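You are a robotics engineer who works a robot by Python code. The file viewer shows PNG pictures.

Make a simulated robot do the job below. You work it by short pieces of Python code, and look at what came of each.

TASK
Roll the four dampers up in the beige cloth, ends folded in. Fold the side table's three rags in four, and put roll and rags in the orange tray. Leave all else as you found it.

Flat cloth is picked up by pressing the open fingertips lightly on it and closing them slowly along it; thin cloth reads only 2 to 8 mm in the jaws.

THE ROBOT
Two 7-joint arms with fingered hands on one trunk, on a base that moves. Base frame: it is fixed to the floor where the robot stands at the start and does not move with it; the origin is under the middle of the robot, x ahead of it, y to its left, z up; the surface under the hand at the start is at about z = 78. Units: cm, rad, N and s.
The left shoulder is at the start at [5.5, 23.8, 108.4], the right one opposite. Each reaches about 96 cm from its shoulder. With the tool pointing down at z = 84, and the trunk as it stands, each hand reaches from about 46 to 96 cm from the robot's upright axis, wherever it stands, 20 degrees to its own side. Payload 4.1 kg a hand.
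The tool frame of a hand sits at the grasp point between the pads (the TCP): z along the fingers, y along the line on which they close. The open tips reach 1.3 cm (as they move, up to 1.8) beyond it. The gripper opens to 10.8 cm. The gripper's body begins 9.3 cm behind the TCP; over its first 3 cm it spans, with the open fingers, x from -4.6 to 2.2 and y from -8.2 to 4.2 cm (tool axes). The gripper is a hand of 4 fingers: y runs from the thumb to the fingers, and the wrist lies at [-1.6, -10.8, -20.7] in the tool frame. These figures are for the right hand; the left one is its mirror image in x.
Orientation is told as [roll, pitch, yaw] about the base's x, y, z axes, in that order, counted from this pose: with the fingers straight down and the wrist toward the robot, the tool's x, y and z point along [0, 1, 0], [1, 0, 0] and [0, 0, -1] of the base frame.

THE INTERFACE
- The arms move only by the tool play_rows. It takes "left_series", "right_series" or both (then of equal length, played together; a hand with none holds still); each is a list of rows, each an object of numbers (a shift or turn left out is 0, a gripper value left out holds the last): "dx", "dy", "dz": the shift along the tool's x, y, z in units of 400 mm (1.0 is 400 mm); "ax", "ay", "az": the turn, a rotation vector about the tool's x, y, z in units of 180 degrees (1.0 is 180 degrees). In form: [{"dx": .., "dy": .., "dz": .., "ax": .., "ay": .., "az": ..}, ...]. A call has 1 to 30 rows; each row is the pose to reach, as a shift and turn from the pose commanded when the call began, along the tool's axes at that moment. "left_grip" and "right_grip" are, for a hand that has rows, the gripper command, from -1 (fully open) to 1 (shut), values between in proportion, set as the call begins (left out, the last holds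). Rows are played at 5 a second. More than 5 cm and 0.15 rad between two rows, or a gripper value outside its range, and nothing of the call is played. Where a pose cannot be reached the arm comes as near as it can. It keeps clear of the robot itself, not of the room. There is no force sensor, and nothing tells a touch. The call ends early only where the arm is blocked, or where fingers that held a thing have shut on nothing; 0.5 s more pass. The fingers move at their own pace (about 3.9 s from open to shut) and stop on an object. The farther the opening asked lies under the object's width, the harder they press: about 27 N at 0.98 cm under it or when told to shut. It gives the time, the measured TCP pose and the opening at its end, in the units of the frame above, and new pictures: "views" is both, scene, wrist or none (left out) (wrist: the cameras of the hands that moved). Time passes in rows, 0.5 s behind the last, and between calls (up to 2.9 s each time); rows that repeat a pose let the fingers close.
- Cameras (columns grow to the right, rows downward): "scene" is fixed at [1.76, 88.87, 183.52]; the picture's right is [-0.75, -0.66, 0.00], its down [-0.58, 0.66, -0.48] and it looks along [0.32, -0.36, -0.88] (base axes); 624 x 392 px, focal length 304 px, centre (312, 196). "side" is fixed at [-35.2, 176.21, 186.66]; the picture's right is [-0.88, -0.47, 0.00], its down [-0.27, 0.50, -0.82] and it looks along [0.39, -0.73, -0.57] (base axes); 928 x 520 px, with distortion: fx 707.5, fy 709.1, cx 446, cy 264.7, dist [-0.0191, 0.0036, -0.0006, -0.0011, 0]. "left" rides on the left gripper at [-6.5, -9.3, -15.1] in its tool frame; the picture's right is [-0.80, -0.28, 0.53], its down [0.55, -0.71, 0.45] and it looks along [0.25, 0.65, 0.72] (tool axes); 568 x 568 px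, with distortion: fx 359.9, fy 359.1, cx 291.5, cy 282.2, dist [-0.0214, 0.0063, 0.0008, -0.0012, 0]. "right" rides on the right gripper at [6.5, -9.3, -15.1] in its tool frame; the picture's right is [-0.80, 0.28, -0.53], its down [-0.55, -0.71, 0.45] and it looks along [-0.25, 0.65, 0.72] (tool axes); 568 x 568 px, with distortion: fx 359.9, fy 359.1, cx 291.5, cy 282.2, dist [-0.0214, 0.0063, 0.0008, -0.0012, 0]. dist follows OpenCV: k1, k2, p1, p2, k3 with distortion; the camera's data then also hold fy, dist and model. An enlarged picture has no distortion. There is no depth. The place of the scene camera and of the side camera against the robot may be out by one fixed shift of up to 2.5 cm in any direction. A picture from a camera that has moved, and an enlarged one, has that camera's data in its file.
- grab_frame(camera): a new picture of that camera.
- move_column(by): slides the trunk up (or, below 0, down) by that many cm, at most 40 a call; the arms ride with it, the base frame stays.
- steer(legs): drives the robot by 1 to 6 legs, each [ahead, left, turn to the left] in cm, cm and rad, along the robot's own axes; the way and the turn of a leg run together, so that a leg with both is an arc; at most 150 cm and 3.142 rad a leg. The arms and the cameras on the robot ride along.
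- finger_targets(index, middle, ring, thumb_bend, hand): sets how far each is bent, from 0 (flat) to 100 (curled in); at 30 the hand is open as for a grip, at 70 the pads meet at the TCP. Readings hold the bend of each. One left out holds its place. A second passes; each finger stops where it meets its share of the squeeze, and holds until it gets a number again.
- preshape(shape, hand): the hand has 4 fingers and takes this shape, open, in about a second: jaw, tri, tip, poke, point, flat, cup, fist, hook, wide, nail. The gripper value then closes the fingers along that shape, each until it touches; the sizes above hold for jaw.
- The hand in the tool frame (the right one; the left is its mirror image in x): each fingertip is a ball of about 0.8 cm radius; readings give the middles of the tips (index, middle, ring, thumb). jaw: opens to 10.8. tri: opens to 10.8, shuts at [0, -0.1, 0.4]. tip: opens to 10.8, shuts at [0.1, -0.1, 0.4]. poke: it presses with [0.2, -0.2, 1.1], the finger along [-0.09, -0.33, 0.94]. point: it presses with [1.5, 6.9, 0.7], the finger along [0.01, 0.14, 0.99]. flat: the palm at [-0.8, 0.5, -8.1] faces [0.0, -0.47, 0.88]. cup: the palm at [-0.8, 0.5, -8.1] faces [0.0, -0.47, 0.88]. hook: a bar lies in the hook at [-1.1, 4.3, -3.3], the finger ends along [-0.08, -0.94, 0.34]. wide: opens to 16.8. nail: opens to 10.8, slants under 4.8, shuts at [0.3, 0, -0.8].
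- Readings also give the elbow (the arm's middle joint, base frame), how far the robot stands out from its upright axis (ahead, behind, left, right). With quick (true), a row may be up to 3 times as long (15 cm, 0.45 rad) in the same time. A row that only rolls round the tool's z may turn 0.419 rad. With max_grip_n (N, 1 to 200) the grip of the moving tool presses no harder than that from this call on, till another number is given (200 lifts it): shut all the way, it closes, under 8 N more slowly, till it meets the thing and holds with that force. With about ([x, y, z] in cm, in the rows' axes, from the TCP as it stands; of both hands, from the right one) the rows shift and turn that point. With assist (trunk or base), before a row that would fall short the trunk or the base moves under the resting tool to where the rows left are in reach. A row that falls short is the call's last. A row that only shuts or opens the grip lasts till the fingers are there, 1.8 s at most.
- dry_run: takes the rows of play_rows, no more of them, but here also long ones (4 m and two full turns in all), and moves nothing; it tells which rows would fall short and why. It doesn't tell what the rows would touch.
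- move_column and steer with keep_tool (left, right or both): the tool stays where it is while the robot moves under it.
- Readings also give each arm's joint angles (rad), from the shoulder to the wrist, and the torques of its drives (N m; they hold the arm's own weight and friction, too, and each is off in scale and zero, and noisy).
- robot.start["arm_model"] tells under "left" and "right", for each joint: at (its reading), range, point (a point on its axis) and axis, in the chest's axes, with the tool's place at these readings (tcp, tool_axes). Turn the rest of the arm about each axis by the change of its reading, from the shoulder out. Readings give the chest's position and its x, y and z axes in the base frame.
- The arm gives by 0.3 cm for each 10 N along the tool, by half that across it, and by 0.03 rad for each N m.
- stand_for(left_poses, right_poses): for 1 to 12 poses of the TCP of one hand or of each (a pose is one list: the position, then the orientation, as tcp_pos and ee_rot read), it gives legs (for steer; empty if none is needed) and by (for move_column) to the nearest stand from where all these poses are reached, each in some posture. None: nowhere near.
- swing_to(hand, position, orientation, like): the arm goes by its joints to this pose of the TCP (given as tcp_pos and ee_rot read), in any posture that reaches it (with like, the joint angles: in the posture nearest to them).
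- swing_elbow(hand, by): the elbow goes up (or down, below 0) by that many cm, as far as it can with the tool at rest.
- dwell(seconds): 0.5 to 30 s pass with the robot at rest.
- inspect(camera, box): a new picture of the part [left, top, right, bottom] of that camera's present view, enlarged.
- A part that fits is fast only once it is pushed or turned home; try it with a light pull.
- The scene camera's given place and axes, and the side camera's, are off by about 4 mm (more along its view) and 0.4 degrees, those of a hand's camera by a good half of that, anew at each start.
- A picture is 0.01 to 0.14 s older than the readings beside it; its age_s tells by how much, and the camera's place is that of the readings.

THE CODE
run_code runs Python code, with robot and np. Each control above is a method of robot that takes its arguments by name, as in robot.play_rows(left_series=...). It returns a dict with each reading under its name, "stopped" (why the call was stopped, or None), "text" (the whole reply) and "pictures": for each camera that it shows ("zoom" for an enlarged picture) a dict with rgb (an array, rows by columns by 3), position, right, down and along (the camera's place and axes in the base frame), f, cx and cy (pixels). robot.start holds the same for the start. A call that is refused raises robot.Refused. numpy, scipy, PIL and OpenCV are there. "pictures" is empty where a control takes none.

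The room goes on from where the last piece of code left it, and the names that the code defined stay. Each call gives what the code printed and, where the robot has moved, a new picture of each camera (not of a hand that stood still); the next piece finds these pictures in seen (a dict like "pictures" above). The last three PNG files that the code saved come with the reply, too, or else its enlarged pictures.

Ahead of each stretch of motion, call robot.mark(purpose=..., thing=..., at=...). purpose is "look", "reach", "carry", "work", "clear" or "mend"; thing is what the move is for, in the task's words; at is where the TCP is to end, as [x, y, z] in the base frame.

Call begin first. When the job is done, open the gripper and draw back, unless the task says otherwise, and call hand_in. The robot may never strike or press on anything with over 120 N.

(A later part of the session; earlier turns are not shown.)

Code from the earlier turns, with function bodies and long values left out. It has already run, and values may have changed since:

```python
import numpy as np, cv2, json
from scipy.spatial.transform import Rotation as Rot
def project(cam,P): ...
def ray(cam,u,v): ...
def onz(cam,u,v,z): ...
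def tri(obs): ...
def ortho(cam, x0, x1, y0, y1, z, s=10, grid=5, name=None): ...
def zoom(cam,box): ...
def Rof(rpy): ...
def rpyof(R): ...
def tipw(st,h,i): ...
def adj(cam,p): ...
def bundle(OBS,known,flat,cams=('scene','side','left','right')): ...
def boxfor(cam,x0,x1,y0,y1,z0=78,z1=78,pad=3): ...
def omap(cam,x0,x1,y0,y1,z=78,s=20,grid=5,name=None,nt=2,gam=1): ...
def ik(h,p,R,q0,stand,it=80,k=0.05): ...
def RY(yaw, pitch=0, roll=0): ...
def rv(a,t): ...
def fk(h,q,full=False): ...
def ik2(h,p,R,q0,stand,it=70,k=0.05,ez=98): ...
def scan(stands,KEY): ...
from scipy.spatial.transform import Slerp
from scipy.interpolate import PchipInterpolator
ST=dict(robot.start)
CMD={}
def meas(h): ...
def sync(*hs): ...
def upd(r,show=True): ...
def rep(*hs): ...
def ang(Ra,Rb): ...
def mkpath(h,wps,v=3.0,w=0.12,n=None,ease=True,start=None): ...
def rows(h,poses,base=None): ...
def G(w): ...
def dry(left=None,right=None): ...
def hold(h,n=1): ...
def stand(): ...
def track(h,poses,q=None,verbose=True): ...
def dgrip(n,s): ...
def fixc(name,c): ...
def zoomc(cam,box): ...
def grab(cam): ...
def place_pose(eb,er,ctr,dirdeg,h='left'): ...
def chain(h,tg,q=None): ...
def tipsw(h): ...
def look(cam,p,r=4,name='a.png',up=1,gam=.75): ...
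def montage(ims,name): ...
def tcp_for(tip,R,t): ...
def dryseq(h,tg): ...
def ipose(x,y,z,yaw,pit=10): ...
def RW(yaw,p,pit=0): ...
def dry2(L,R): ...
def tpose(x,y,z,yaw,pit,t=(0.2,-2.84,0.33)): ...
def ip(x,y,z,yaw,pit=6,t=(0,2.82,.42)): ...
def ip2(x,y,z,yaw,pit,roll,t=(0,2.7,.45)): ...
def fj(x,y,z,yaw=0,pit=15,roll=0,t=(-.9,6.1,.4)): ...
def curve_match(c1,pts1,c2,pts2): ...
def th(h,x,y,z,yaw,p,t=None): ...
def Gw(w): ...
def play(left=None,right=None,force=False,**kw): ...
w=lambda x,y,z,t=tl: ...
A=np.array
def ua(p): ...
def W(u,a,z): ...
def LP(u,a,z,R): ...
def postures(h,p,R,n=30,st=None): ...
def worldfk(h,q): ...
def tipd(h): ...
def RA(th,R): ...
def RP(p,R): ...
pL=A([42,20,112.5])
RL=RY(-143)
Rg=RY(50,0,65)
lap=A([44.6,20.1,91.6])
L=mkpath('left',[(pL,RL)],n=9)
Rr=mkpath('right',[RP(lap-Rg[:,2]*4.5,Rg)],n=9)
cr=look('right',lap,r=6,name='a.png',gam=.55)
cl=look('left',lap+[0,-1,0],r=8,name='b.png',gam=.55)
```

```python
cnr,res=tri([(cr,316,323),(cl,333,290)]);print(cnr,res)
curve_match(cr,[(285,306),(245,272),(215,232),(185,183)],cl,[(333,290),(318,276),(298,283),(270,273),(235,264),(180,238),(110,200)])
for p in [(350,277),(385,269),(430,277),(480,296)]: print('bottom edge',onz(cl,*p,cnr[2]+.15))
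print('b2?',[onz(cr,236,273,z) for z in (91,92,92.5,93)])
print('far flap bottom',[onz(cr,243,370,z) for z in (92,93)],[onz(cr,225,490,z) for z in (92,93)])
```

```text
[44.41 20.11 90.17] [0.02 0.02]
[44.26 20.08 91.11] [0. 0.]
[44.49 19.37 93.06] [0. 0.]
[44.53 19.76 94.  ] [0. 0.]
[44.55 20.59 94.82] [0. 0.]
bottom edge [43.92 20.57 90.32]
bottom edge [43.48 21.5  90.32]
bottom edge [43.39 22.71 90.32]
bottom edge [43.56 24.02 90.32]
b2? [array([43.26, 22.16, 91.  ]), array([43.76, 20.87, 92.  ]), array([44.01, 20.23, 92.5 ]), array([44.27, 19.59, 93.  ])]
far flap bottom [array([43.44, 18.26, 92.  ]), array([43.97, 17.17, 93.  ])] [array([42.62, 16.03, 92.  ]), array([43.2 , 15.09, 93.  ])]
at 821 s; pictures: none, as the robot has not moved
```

```python
Rg=RY(46,0,75)
pp=A([43.75,20.85,91.1])
Rr=mkpath('right',[RP(pp-Rg[:,2]*2.6,Rg),RP(pp,Rg)],v=.8)
print(len(Rr))
r=play(None,Rr,rw=1.9)
cr=look('right',pp,r=5,name='a.png',gam=.55)
r=play(None,hold('right',5),right_grip=1,max_grip_n=16)
rep('right');print(tipd('left'),tipd('right'),tipsw('right'))
cr=look('right',pp,r=5,name='b.png',gam=.55)
cl=look('left',pp,r=7,name='c.png',gam=.55)
```

```text
9
right [44.07 20.62 91.27] cmd [44.14 20.61 91.17] rpy [74.83  0.11 46.12] w 0.0 elb [21.3, -19.0, 94.4] 
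   tips [[0.19, 0.15, 0.39], [-0.89, -0.2, -6.33], [-2.75, -0.49, -7.14], [0.15, -0.87, 0.5]] 
   q [0.641, 0.215, -0.419, 1.401, 1.672, -1.164, 0.264] tq [21.16, 2.8, 6.51, 9.2, 0.72, 0.41, -0.32]
1.75 1.03 [array([43.87, 21.02, 91.35]), array([43.09, 20.35, 91.29])]
at 827 s; pictures: scene, right, side, a.png, b.png, c.png
```

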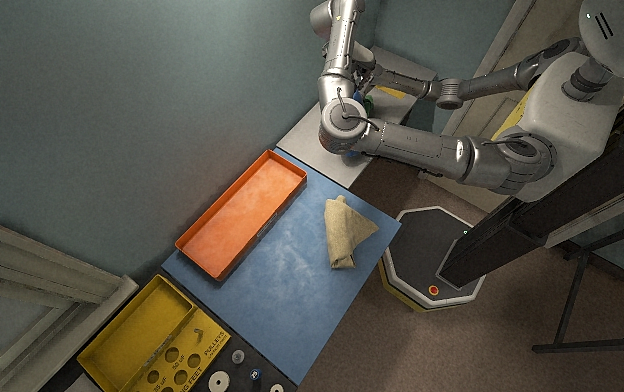

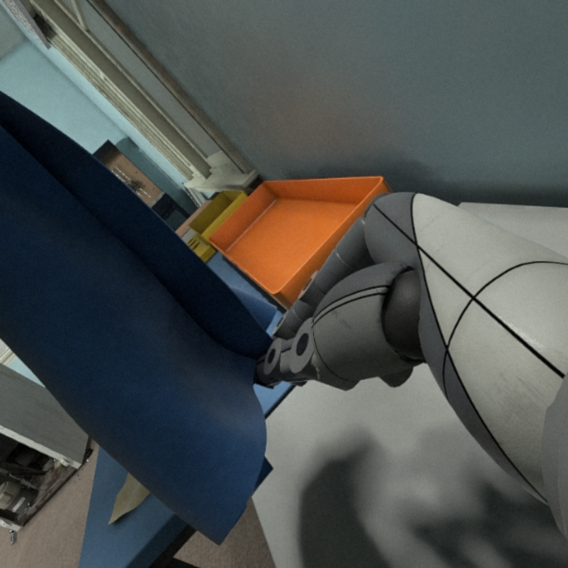

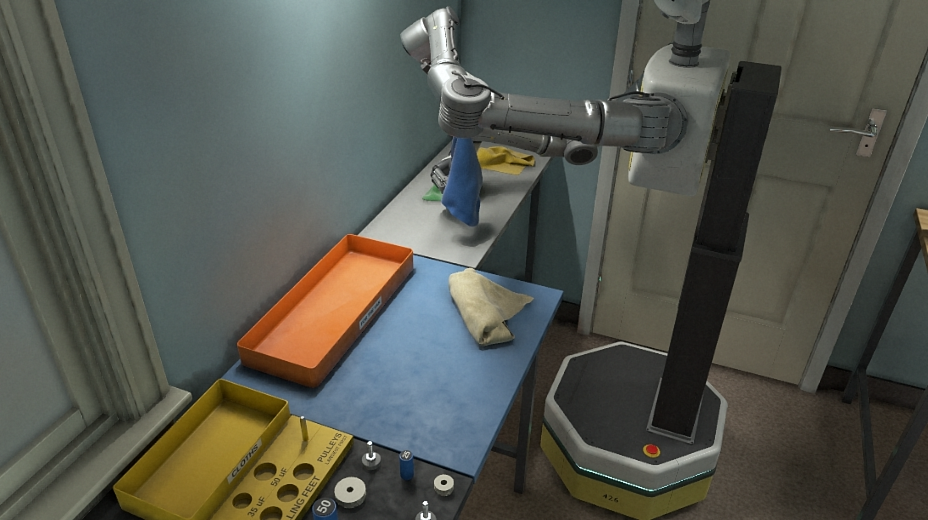

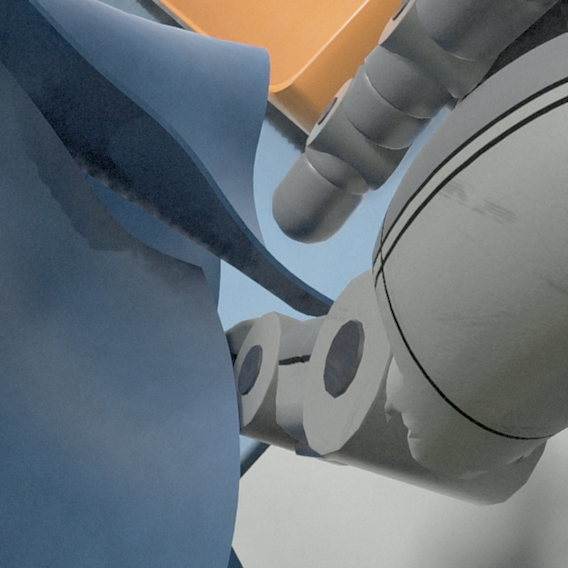

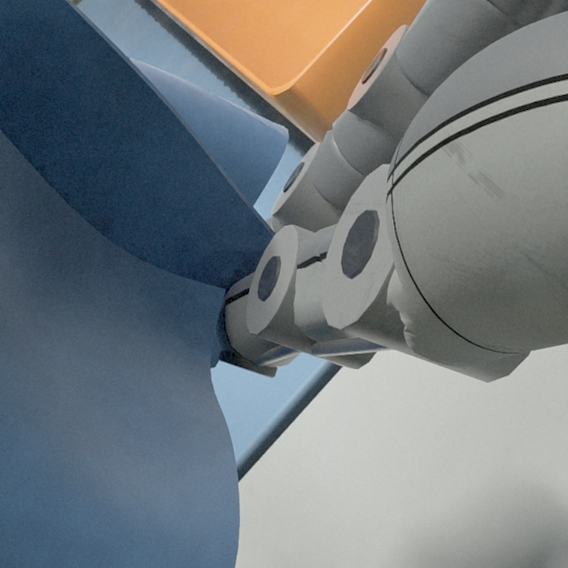

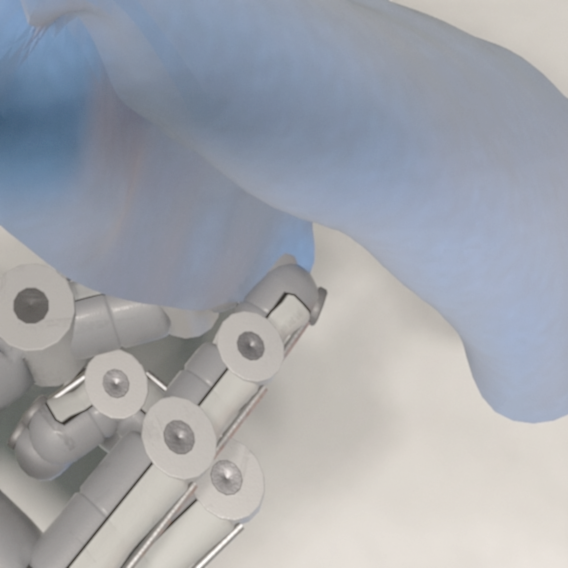

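```python
for pos in [(42,28,106),(38,20,106),(45,15,106),(48,30,106)]:
    q=A(ST['left_joint angles']);cur=CMD['left']
    print(pos)
    for yw in (-175,-205,-235,-265):
        ps=mkpath('left',[(A(pos,float),RY(yw))],start=cur);print('  ',yw,end=' ');q=track('left',ps,q);cur=ps[-1]
```

```text
(42, 28, 106)
   -175 left maxerr 0.10 minmargin 0.02 minelbz 125 end elbow [ 27.    49.76 125.78] q [ 1.41  0.83 -1.09  1.58  2.2  -1.99 -1.92]
   -205 left maxerr 0.24 minmargin 0.02 minelbz 126 end elbow [ 27.96  46.76 131.67] q [ 1.61  0.8  -1.4   1.64  2.16 -1.99 -2.42]
   -235 left maxerr 0.07 minmargin 0.02 minelbz 132 end elbow [ 27.88  45.9  133.9 ] q [ 1.68  0.8  -1.51  1.82  1.97 -1.99 -2.82]
   -265 left maxerr 7.39 minmargin 0.02 minelbz 133 end elbow [ 27.14  47.88 132.84] q [ 1.64  0.84 -1.47  2.03  1.67 -1.99 -2.98]
(38, 20, 106)
   -175 left maxerr 0.00 minmargin 0.12 minelbz 125 end elbow [ 28.57  46.86 125.13] q [ 1.42  0.74 -1.07  1.71  2.24 -1.88 -1.72]
   -205 left maxerr 0.14 minmargin 0.02 minelbz 125 end elbow [ 29.79  43.44 129.05] q [ 1.56  0.68 -1.25  1.74  2.2  -1.99 -2.16]
   -235 left maxerr 0.08 minmargin 0.02 minelbz 129 end elbow [ 29.85  41.32 133.09] q [ 1.69  0.66 -1.42  1.87  2.07 -1.99 -2.6 ]
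   -265 left maxerr 0.29 minmargin 0.02 minelbz 133 end elbow [ 29.5   41.74 134.04] q [ 1.71  0.68 -1.46  2.06  1.82 -1.99 -2.98]
(45, 15, 106)
   -175 left maxerr 0.00 minmargin 0.04 minelbz 125 end elbow [ 31.51  38.38 125.31] q [ 1.5   0.52 -1.09  1.33  2.16 -1.97 -1.85]
   -205 left maxerr 0.31 minmargin 0.02 minelbz 125 end elbow [ 31.66  34.45 131.29] q [ 1.69  0.47 -1.41  1.33  2.19 -1.99 -2.38]
   -235 left maxerr 0.10 minmargin 0.02 minelbz 132 end elbow [ 31.33  33.24 133.69] q [ 1.77  0.46 -1.52  1.49  2.03 -1.99 -2.81]
   -265 left maxerr 6.22 minmargin 0.02 minelbz 133 end elbow [ 31.31  35.4  132.57] q [ 1.72  0.51 -1.47  1.72  1.74 -1.99 -2.98]
(48, 30, 106)
   -175 left maxerr 0.65 minmargin 0.02 minelbz 127 end elbow [ 28.87  45.66 129.11] q [ 1.55  0.75 -1.31  1.26  2.2  -1.99 -2.18]
   -205 left maxerr 0.35 minmargin 0.02 minelbz 130 end elbow [ 29.29  42.96 133.11] q [ 1.69  0.71 -1.56  1.36  2.13 -1.99 -2.66]
   -235 left maxerr 1.71 minmargin 0.02 minelbz 133 end elbow [ 28.88  43.9  133.34] q [ 1.69  0.74 -1.56  1.58  1.88 -1.99 -2.98]
   -265 left maxerr 14.09 minmargin 0.02 minelbz 132 end elbow [ 27.65  47.13 132.31] q [ 1.63  0.82 -1.5   1.83  1.57 -1.99 -2.98]
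at 827 s; pictures: none, as the robot has not moved
```

```python
robot.mark(purpose='work',thing='spread the blue rag',at=[44,10.5,106.5])
tl=A([-.12,-.4,.35]);tr_=A([.15,-.35,.45])
def LPp(p,R): return (tcp_for(p,R,tl),R)
L=mkpath('left',[LPp((42.3,23,110.8),RY(-152)),LPp((43,27.5,108),RY(-168)),LPp((43.5,30.5,105.5),RY(-182))],n=22)
Rr=mkpath('right',[RP((44.8,16.5,92.5),RY(42,0,66)),RP((44.5,11.5,97.5),RY(30,0,40)),RP((44,10.6,106.5),RY(18,0,5))],n=22)
print([round(np.linalg.norm(a[0]+a[1]@tl-b[0]-b[1]@tr_),1) for a,b in zip(L,Rr)])
print(dry2(L,Rr))
k=8
r=play(L[:k],Rr[:k])
print(tipd('left'),tipd('right'))
cr=look('right',meas('right')[0],r=8,name='b.png',gam=.55)
cl=look('left',meas('right')[0],r=10,name='c.png',gam=.55)
```

```text
[np.float64(20.9), np.float64(20.6), np.float64(20.2), np.float64(19.8), np.float64(19.5), np.float64(19.2), np.float64(19.1), np.float64(19.0), np.float64(18.9), np.float64(18.8), np.float64(18.7), np.float64(18.6), np.float64(18.5), np.float64(18.5), np.float64(18.5), np.float64(18.6), np.float64(18.8), np.float64(19.0), np.float64(19.3), np.float64(19.6), np.float64(19.9), np.float64(19.9)]
every row is in reach
1.75 1.03
at 829 s; pictures: scene, right, left, side, b.png, c.png
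```

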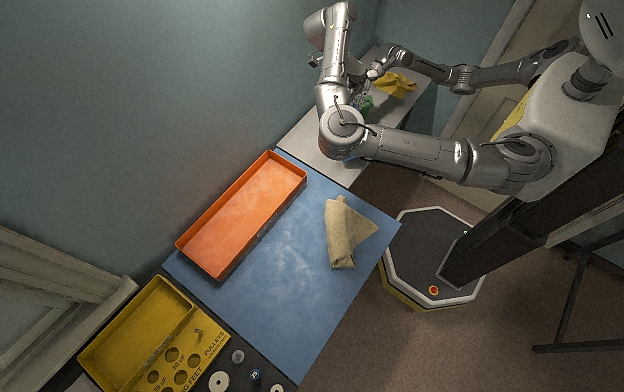

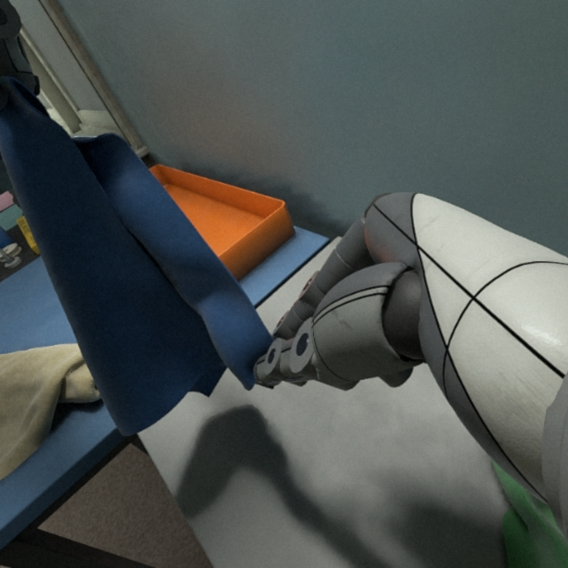

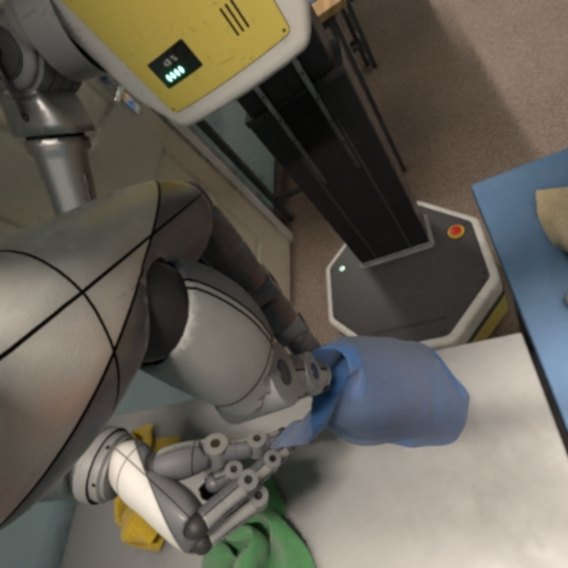

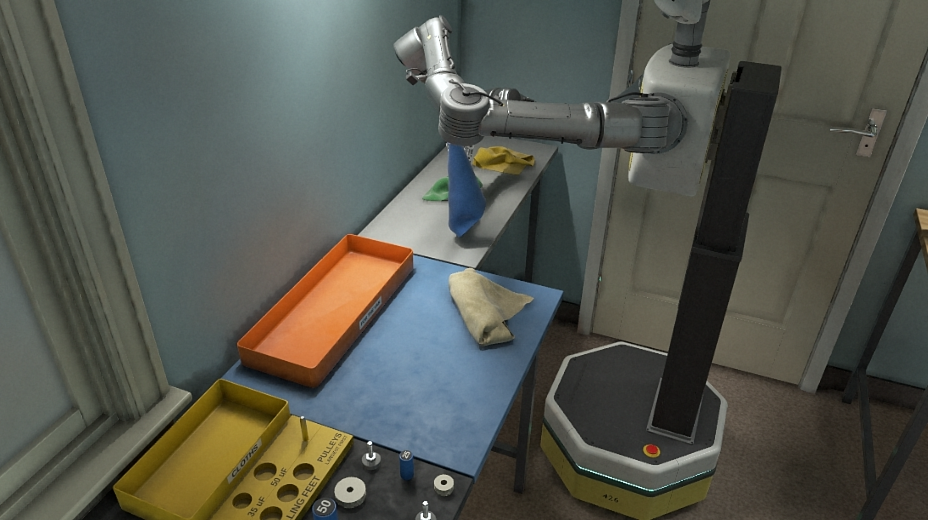

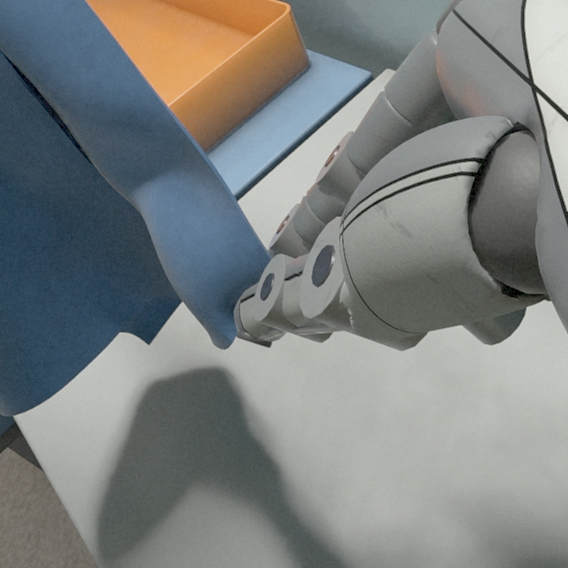

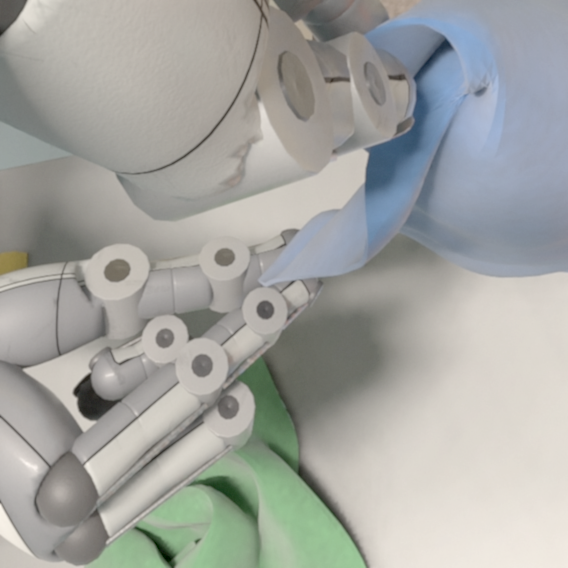

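```python
r=play(L[k:],Rr[k:])
rep();print(tipd('left'),tipd('right'))
cr=look('right',(44,22,96),r=15,name='a.png',gam=.55)
cl=look('left',(44,25,96),r=14,name='b.png',gam=.55)
cs=look('side',(44,22,94),r=15,name='c.png')
```

```text
left [ 43.04  30.48 105.82] cmd [ 43.1   30.39 105.85] rpy [ -0.11  -0.23 178.08] w 0.0 elb [26.3, 48.6, 133.0] 
   tips [[-0.23, 0.47, 0.36], [0.81, -0.24, -6.27], [2.73, -0.53, -7.13], [-0.01, -1.27, 0.32]] 
   q [1.646, 0.853, -1.477, 1.525, 2.297, -1.869, -2.218] tq [24.27, 6.86, 6.66, -2.59, -0.77, -1.24, 0.13]
right [ 44.37  10.55 107.02] cmd [ 44.39  10.53 106.94] rpy [ 4.81  0.11 18.28] w 0.0 elb [31.4, -25.3, 110.2] 
   tips [[0.2, 0.35, 0.35], [-0.95, -0.21, -6.38], [-2.75, -0.49, -7.14], [0.13, -0.65, 0.5]] 
   q [1.063, 0.539, -0.831, 2.183, 0.747, -1.789, 1.237] tq [22.05, 6.96, 10.95, 3.84, -1.24, -0.05, -0.26]
1.75 1.01
at 835 s; pictures: scene, right, left, side, a.png, b.png, c.png
```

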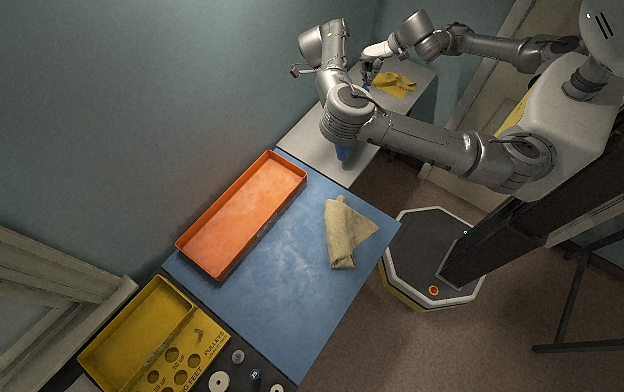

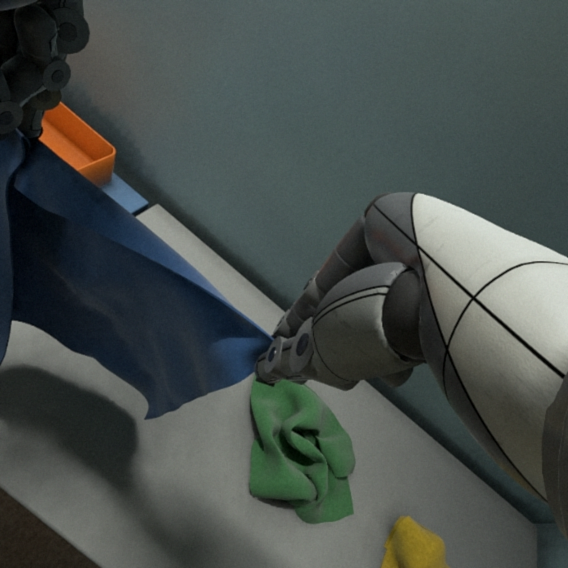

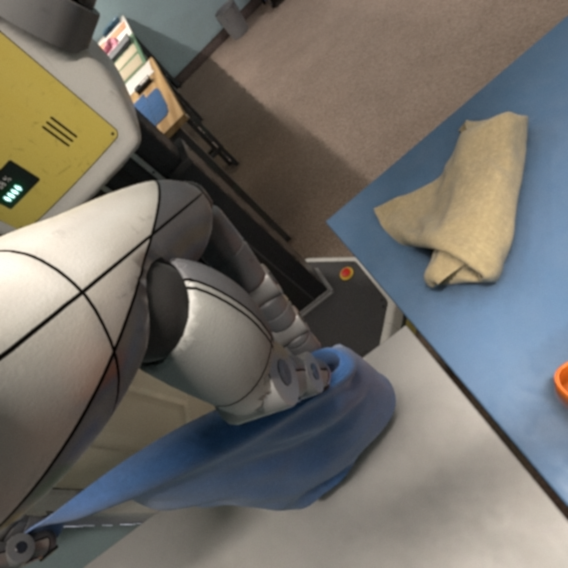

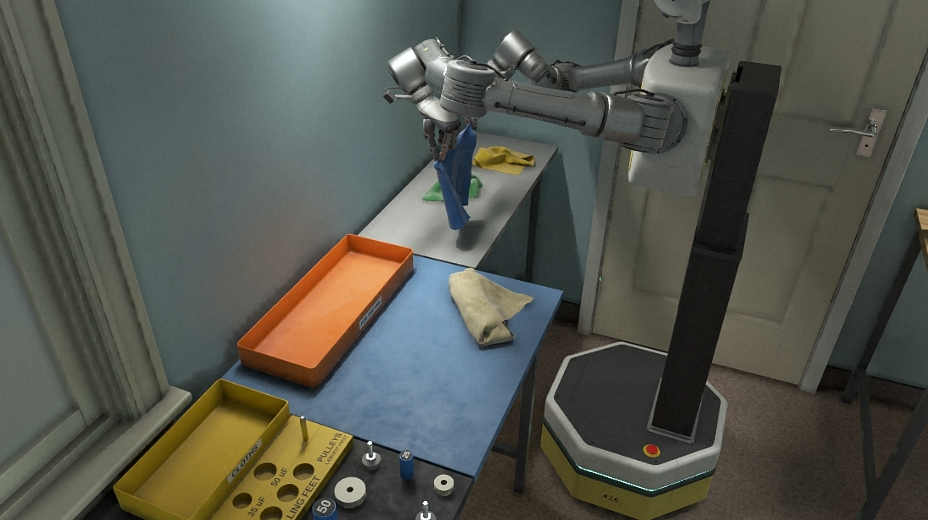

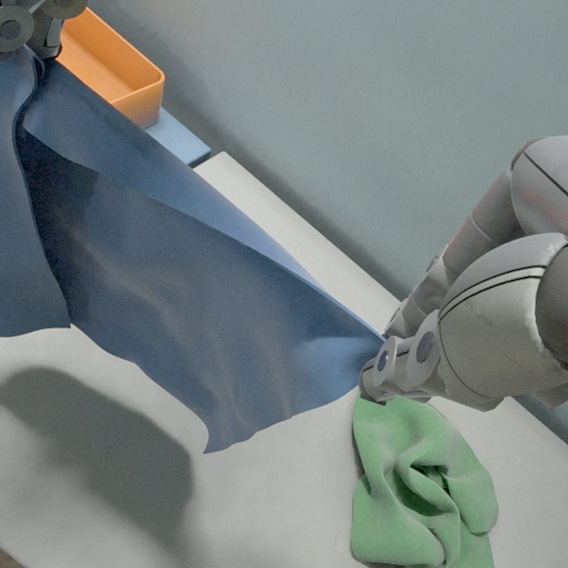

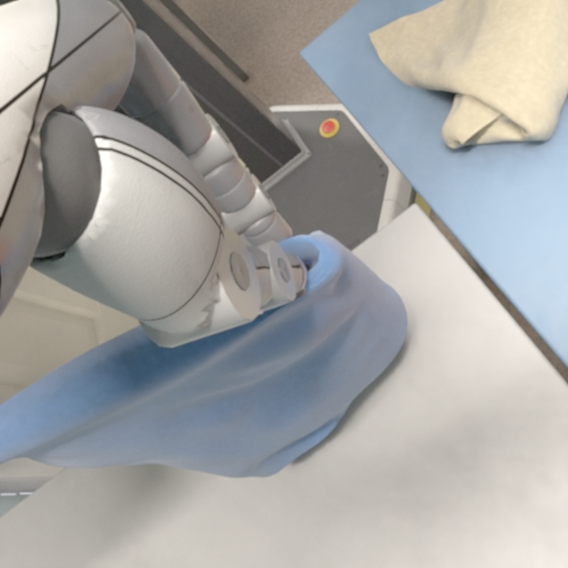

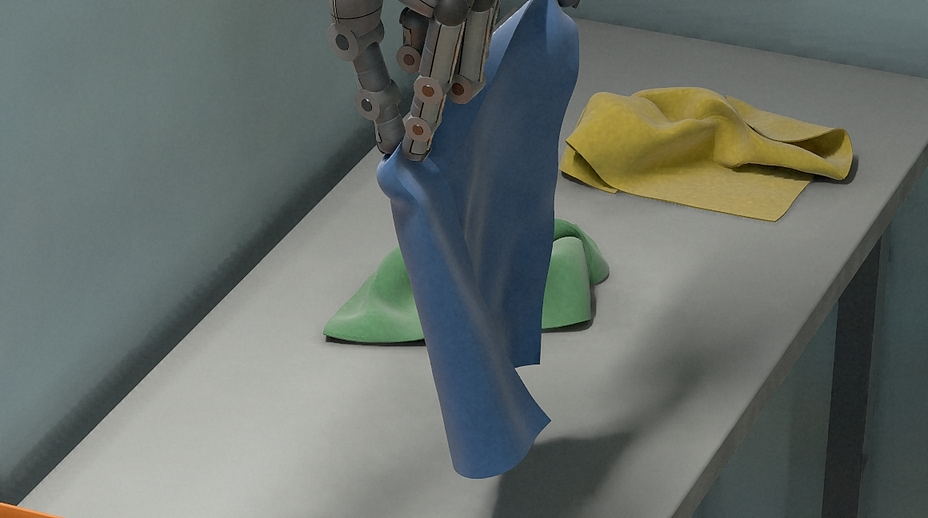

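```python
def arc(xc,zc,R,angs): return [(xc+R*np.sin(np.radians(a)),zc+R*np.cos(np.radians(a))) for a in angs]
wl=[LPp((36,31,100.5),RW(-190,-5))]+[LPp((x,31.3,z),RW(yw,p)) for (x,z),yw,p in zip(arc(35.5,78.3,18.8,[10,35,60,80]),[-195,-195,-190,-185],[-8,-15,-22,-25])]
wr=[RP((36.5,11.2,103.5),RY(15,0,0))]+[RP((x,11.5,z),RY(12,p,0)) for (x,z),p in zip(arc(36.5,78.3,21.8,[10,35,60,83]),[0,0,0,0])]
# same timing for both hands
def twopath(wl,wr,n):
    Pl=np.array([CMD['left'][0]]+[w[0] for w in wl]);Pr=np.array([CMD['right'][0]]+[w[0] for w in wr])
    Rl_=[CMD['left'][1]]+[w[1] for w in wl];Rr_=[CMD['right'][1]]+[w[1] for w in wr]
    d=np.array([max(np.linalg.norm(Pl[i+1]-Pl[i]),np.linalg.norm(Pr[i+1]-Pr[i]),20*ang(Rl_[i],Rl_[i+1]),20*ang(Rr_[i],Rr_[i+1]),1e-3) for i in range(len(Pl)-1)])
    t=np.r_[0,np.cumsum(d)];s=np.arange(1,n+1)/n;a=min(.25,3/n);vm=1/(1-a)
    s=np.where(s<a,vm*s*s/(2*a),np.where(s>1-a,1-vm*(1-s)**2/(2*a),vm*(s-a/2)));s=np.clip(s*t[-1],0,t[-1])
    out=[]
    for P,Rs in((Pl,Rl_),(Pr,Rr_)):
        f=PchipInterpolator(t,P) if len(P)>2 else (lambda s,P=P:P[0]+np.outer(s/t[-1],P[1]-P[0]))
        out.append(list(zip(f(s),Slerp(t,Rot.from_matrix(np.array(Rs)))(s).as_matrix())))
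    return out
L,Rr=twopath(wl,wr,28)
print(dry2(L,Rr))
q=track('left',L);q2=track('right',Rr)
print(L[-1][0]+L[-1][1]@[1.6,-10.8,-20.7],L[-1][0]+L[-1][1]@[-6.5,-9.3,-15.1])
```

```text
every row is in reach
left maxerr 0.00 minmargin 0.15 minelbz 119 end elbow [ 28.44  46.23 119.15] q [ 1.32  0.68 -1.6   1.39  1.67 -1.33 -2.35]
right maxerr 0.05 minmargin 0.02 minelbz 103 end elbow [ 29.12 -20.55 103.33] q [ 0.95  0.37 -1.18  1.4   0.43 -1.16  1.16]
[ 54.37  28.68 104.96] [56.02 36.88 99.55]
at 838 s; pictures: scene, side
```

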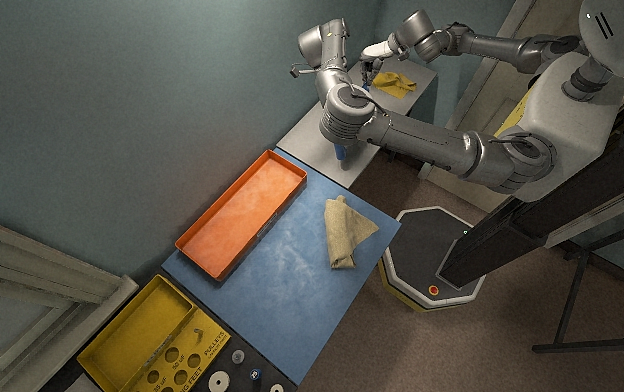

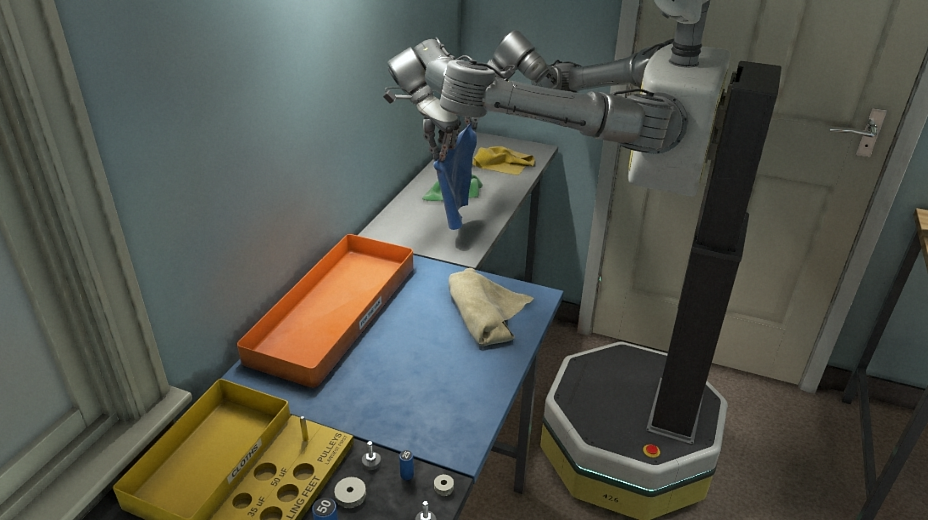

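```python
wl=[LPp((36,31,100.5),RW(-198,-6))]+[LPp((x,31.3,z),RW(yw,p)) for (x,z),yw,p in zip(arc(35.5,78.3,18.8,[10,35,60,80]),[-207,-215,-215,-215],[-10,-17,-22,-25])]
L,Rr=twopath(wl,wr,28)
print(dry2(L,Rr))
robot.mark(purpose='work',thing='lay the blue rag out flat',at=list(L[-1][0]))
r=play(L,Rr)
rep();print(tipd('left'),tipd('right'))
cr=look('right',(47,22,79),r=16,name='a.png',gam=.6)
cs=look('side',(47,22,79),r=13,name='b.png')
cl=look('left',(47,25,79),r=14,name='c.png',gam=.6)
```

```text
every row is in reach
left [53.49 31.54 81.76] cmd [53.51 31.43 81.71] rpy [-15.01  20.23 142.38] w 0.0 elb [28.6, 44.8, 119.2] 
   tips [[-0.23, 0.47, 0.36], [0.81, -0.24, -6.27], [2.73, -0.53, -7.13], [-0.01, -1.27, 0.32]] 
   q [1.349, 0.635, -1.686, 1.478, 1.426, -1.456, -2.588] tq [24.63, 6.17, 6.19, -1.31, -1.18, -0.71, -0.03]
right [58.5  11.47 81.46] cmd [58.51 11.43 81.41] rpy [ 0.   -0.11 12.32] w 0.0 elb [31.0, -21.8, 107.5] 
   tips [[0.23, 0.42, 0.42], [-0.95, -0.21, -6.38], [-2.75, -0.49, -7.14], [0.13, -0.65, 0.5]] 
   q [1.065, 0.449, -1.363, 1.443, 0.511, -1.091, 1.314] tq [24.63, 6.24, 11.41, 4.36, -1.31, 0.19, -0.24]
1.75 1.08
at 845 s; pictures: scene, right, left, side, a.png, b.png, c.png
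```

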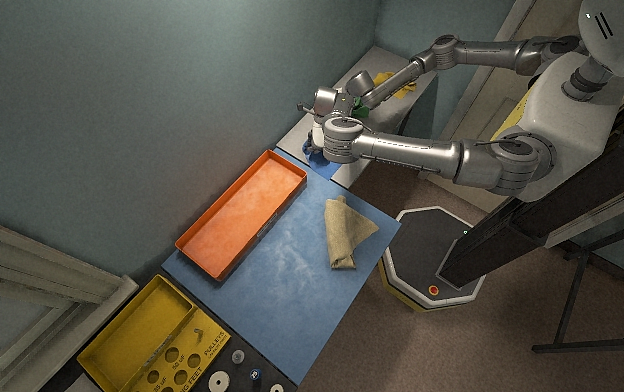

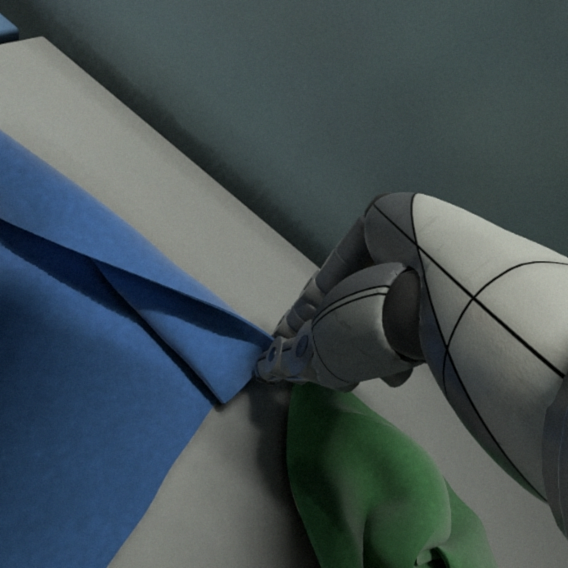

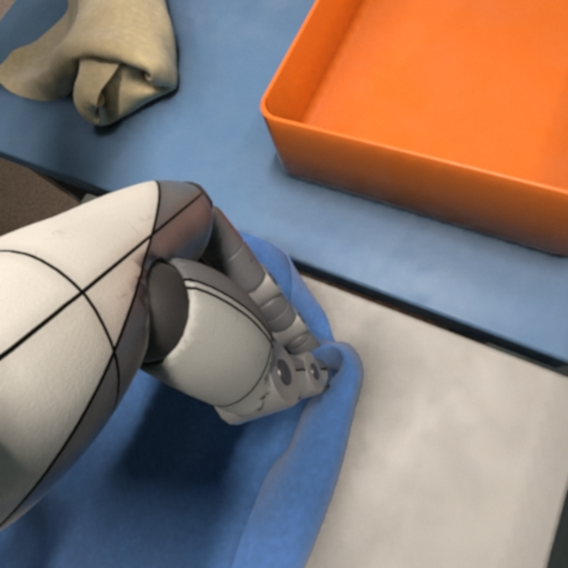

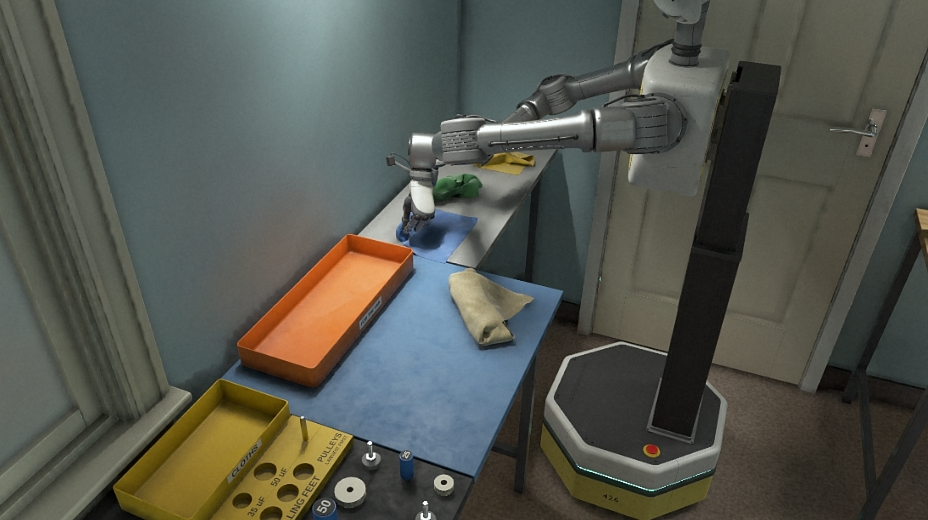

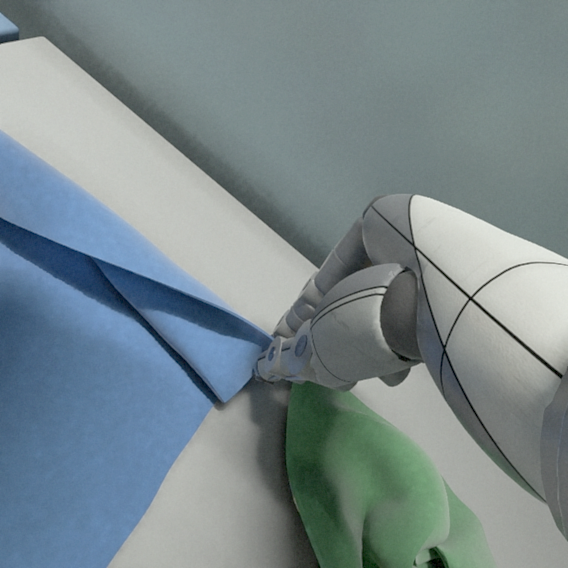

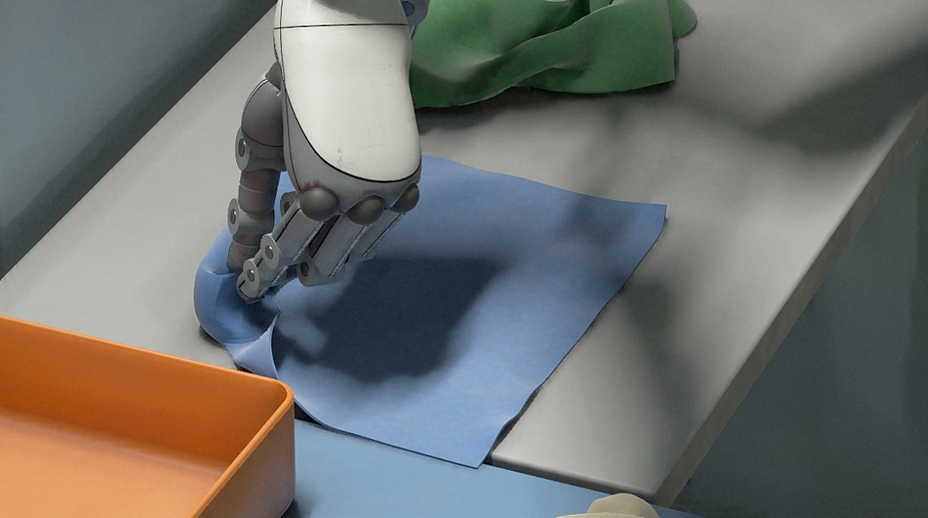

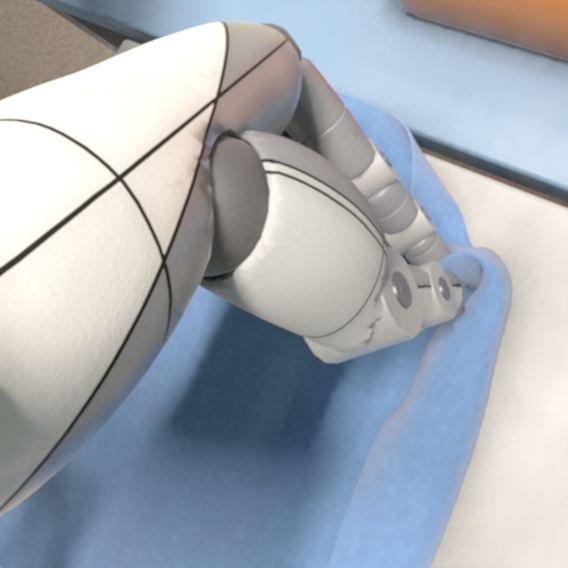

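```python
for zz in (77.9,78.1):
    nr=onz(cs,666,205,zz);nl=onz(cs,478,468,zz);print(nr,nl,np.linalg.norm(nr-nl))
for p in [(600,196),(520,180),(425,156),(400,448),(325,425)]: print(p,onz(cs,*p,78.0))
for p in [(107,567),(160,490),(215,408),(222,405)]: print(p,onz(cr,*p,78.1))
print(tipsw('left'),tipsw('right'))
```

```text
[41.56 10.45 77.9 ] [38.69 36.25 77.9 ] 25.964238091417318
[41.42 10.76 78.1 ] [38.55 36.51 78.1 ] 25.915892165931286
(600, 196) [44.89 11.41 78.  ]
(520, 180) [49.29 11.94 78.  ]
(425, 156) [54.85 12.11 78.  ]
(400, 448) [42.63 36.66 78.  ]
(325, 425) [46.71 36.65 78.  ]
(107, 567) [48.02 11.83 78.1 ]
(160, 490) [51.04 11.89 78.1 ]
(215, 408) [55.4  12.04 78.1 ]
(222, 405) [55.77 11.82 78.1 ]
[array([53.41, 32.  , 81.33]), array([54.57, 30.82, 81.91])] [array([58.86, 11.78, 81.04]), array([57.84, 11.46, 80.96])]
at 845 s; pictures: none, as the robot has not moved
```

```python
wl=[LPp((51.5,32.3,85),RW(-225,-18)),LPp((47.5,33.2,84.3),RW(-235,-12)),LPp((44.3,33.9,80.9),RW(-242,-8))]
wr=[RP((55.5,11.6,87.8),RY(12,-3,0)),RP((48,11.7,86.8),RY(12,-8,0)),RP((42.6,11.8,80.6),RY(12,-15,0))]
L,Rr=twopath(wl,wr,16)
print(dry2(L,Rr))
robot.mark(purpose='work',thing='fold the blue rag in half',at=list(L[-1][0]))
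r=play(L,Rr)
rep();print(tipd('left'),tipd('right'))
cr=look('right',(46,18,79),r=11,name='a.png',gam=.6)
cs=look('side',(46,23,79),r=12,name='b.png')
cl=look('left',(45,31,79),r=11,name='c.png',gam=.6)
```

```text
every row is in reach
left [43.88 34.25 81.24] cmd [43.96 34.2  81.21] rpy [ -7.22   4.01 117.97] w 0.0 elb [27.5, 47.7, 121.0] 
   tips [[-0.23, 0.47, 0.36], [0.81, -0.24, -6.27], [2.73, -0.53, -7.13], [-0.02, -1.23, 0.43]] 
   q [1.377, 0.726, -1.813, 1.77, 1.403, -1.587, -2.882] tq [23.81, 6.91, 5.68, -0.29, -1.22, -1.36, 0.04]
right [42.76 11.76 81.19] cmd [42.85 11.7  81.13] rpy [ -0.11 -14.78  12.09] w 0.0 elb [25.9, -26.8, 101.1] 
   tips [[0.23, 0.42, 0.42], [-0.95, -0.21, -6.38], [-2.75, -0.49, -7.14], [0.13, -0.65, 0.5]] 
   q [0.85, 0.518, -1.518, 1.929, -0.073, -1.419, 1.667] tq [18.45, 4.88, 9.69, 6.38, -1.25, -0.4, -0.26]
1.71 1.08
at 849 s; pictures: scene, right, left, side, a.png, b.png, c.png
```

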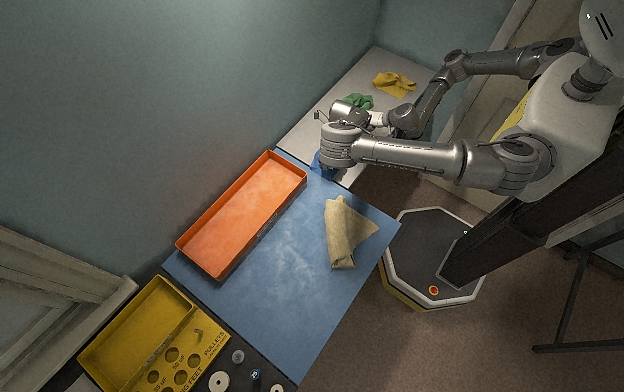

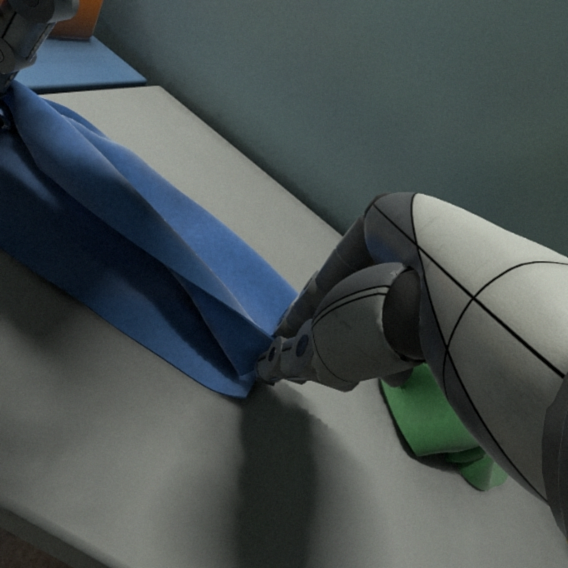

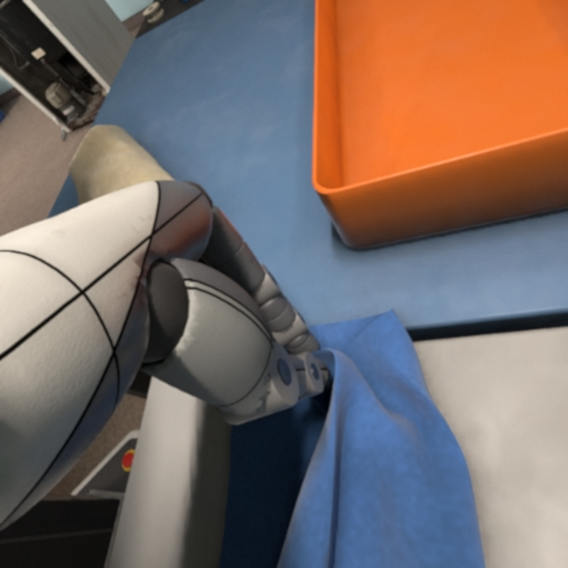

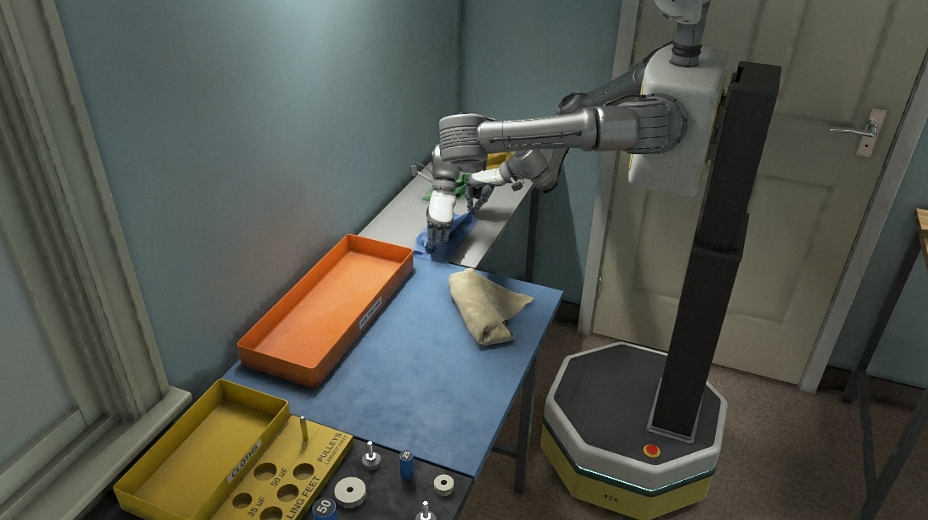

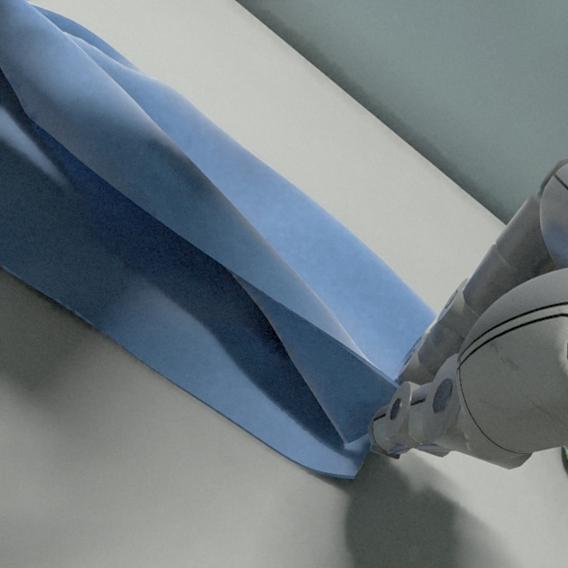

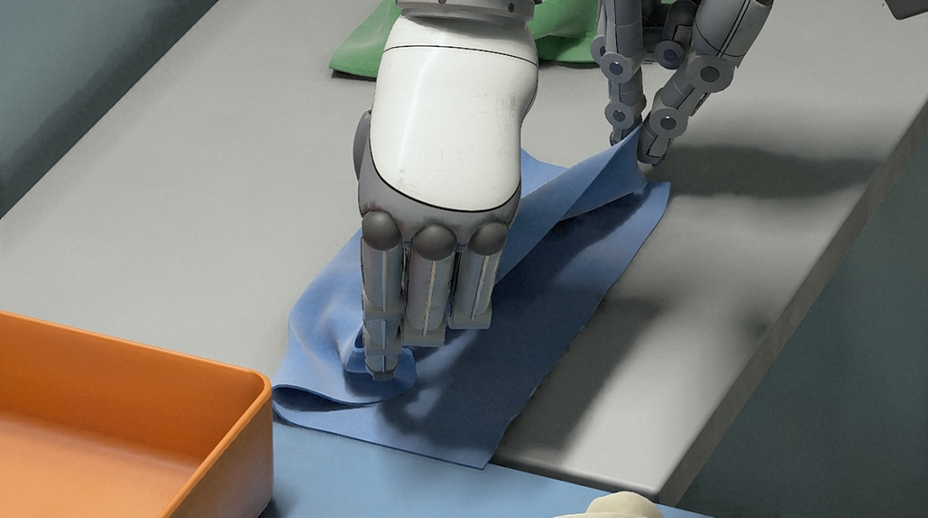

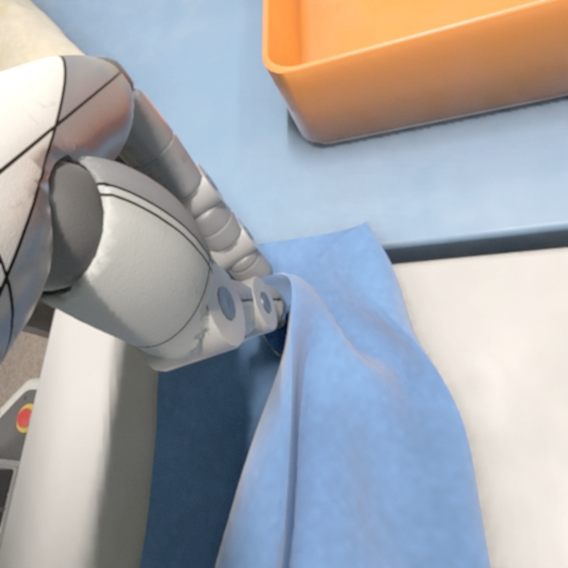

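```python
print('near corners',onz(cs,669,183,78),onz(cs,484,468,78),onz(cr,355,478,78.1))
print('fold L',tri([(cs,274,388),(cl,367,223)]),'fold R',onz(cs,523,150,79))
curve_match(cr,[(130,200),(180,235),(225,265),(300,315),(360,358)],cs,[(497,286),(530,252),(565,220),(600,180),(638,128)])
print('Z tip',tri([(cr,346,445),(cs,645,190)]))
```

```text
near corners [41.56 10.71 78.  ] [37.95 36.31 78.  ] [41.65 11.56 78.1 ]
fold L (array([48.23, 36.97, 79.32]), array([0.11, 0.11])) fold R [48.4  12.79 79.  ]
[42.96 23.29 80.03] [0. 0.]
[42.03 20.9  81.14] [0. 0.]
[41.82 19.19 81.6 ] [0.01 0.01]
[41.79 16.48 82.01] [0. 0.]
[42.12 14.24 81.94] [0.02 0.02]
Z tip (array([42.02, 12.54, 78.53]), array([0.1, 0.1]))
at 849 s; pictures: none, as the robot has not moved
```

```python
wl=[LPp((46,34.1,81.3),RW(-242,-8)),LPp((47.0,34.3,80.4),RW(-242,-8))]
wr=[RP((43.3,11.8,80.8),RY(12,-18,0)),RP((43.8,11.8,80.1),RY(12,-20,0))]
L,Rr=twopath(wl,wr,6)
r=play(L,Rr)
robot.mark(purpose='clear',thing='blue rag',at=[45,32,92])
r=play(hold('left',4),hold('right',4),lw=3.0,rw=2.6)
wl=[LPp((46.8,34.3,85),RW(-238,-8)),LPp((45,32,91),RW(-180,-8)),LPp((45,28,92),RY(-110))]
wr=[RP((43,11,85),RY(12,-18,0)),RP((42,5,90),RY(12,-10,0)),RP((42,0,92),RY(12,-5,0))]
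L,Rr=twopath(wl,wr,26)
print(dry2(L,Rr))
r=play(L,Rr)
rep()
cr=look('right',(46,22,79),r=14,name='a.png',gam=.6)
cs=look('side',(46,23,79),r=12,name='b.png')
cl=look('left',(45,25,79),r=15,name='c.png',gam=.6)
```

```text
every row is in reach
left [44.93 27.73 92.35] cmd [44.98 27.58 92.35] rpy [   0.23    0.   -110.01] w 3.0 elb [23.1, 54.7, 126.5] 
   tips [[0.03, 2.36, 0.37], [0.93, -0.5, -5.17], [2.67, -0.78, -6.05], [0.1, -2.34, 0.33]] 
   q [1.419, 0.979, -1.531, 1.63, 2.283, -1.037, -1.347] tq [23.25, 6.13, 7.57, -1.26, -0.05, 0.06, 0.03]
right [42.27 -0.09 92.59] cmd [42.33 -0.08 92.48] rpy [-0.11 -5.39 12.32] w 2.8 elb [25.5, -38.1, 110.7] 
   tips [[0.06, 2.15, 0.34], [-0.88, -0.51, -5.03], [-2.78, -0.74, -6.02], [-0.21, -2.24, 0.21]] 
   q [0.93, 0.89, -1.306, 2.325, 0.349, -1.47, 1.511] tq [17.94, 7.94, 10.38, 4.94, -1.43, -0.08, -0.25]
at 858 s; pictures: scene, right, left, side, a.png, b.png, c.png
```

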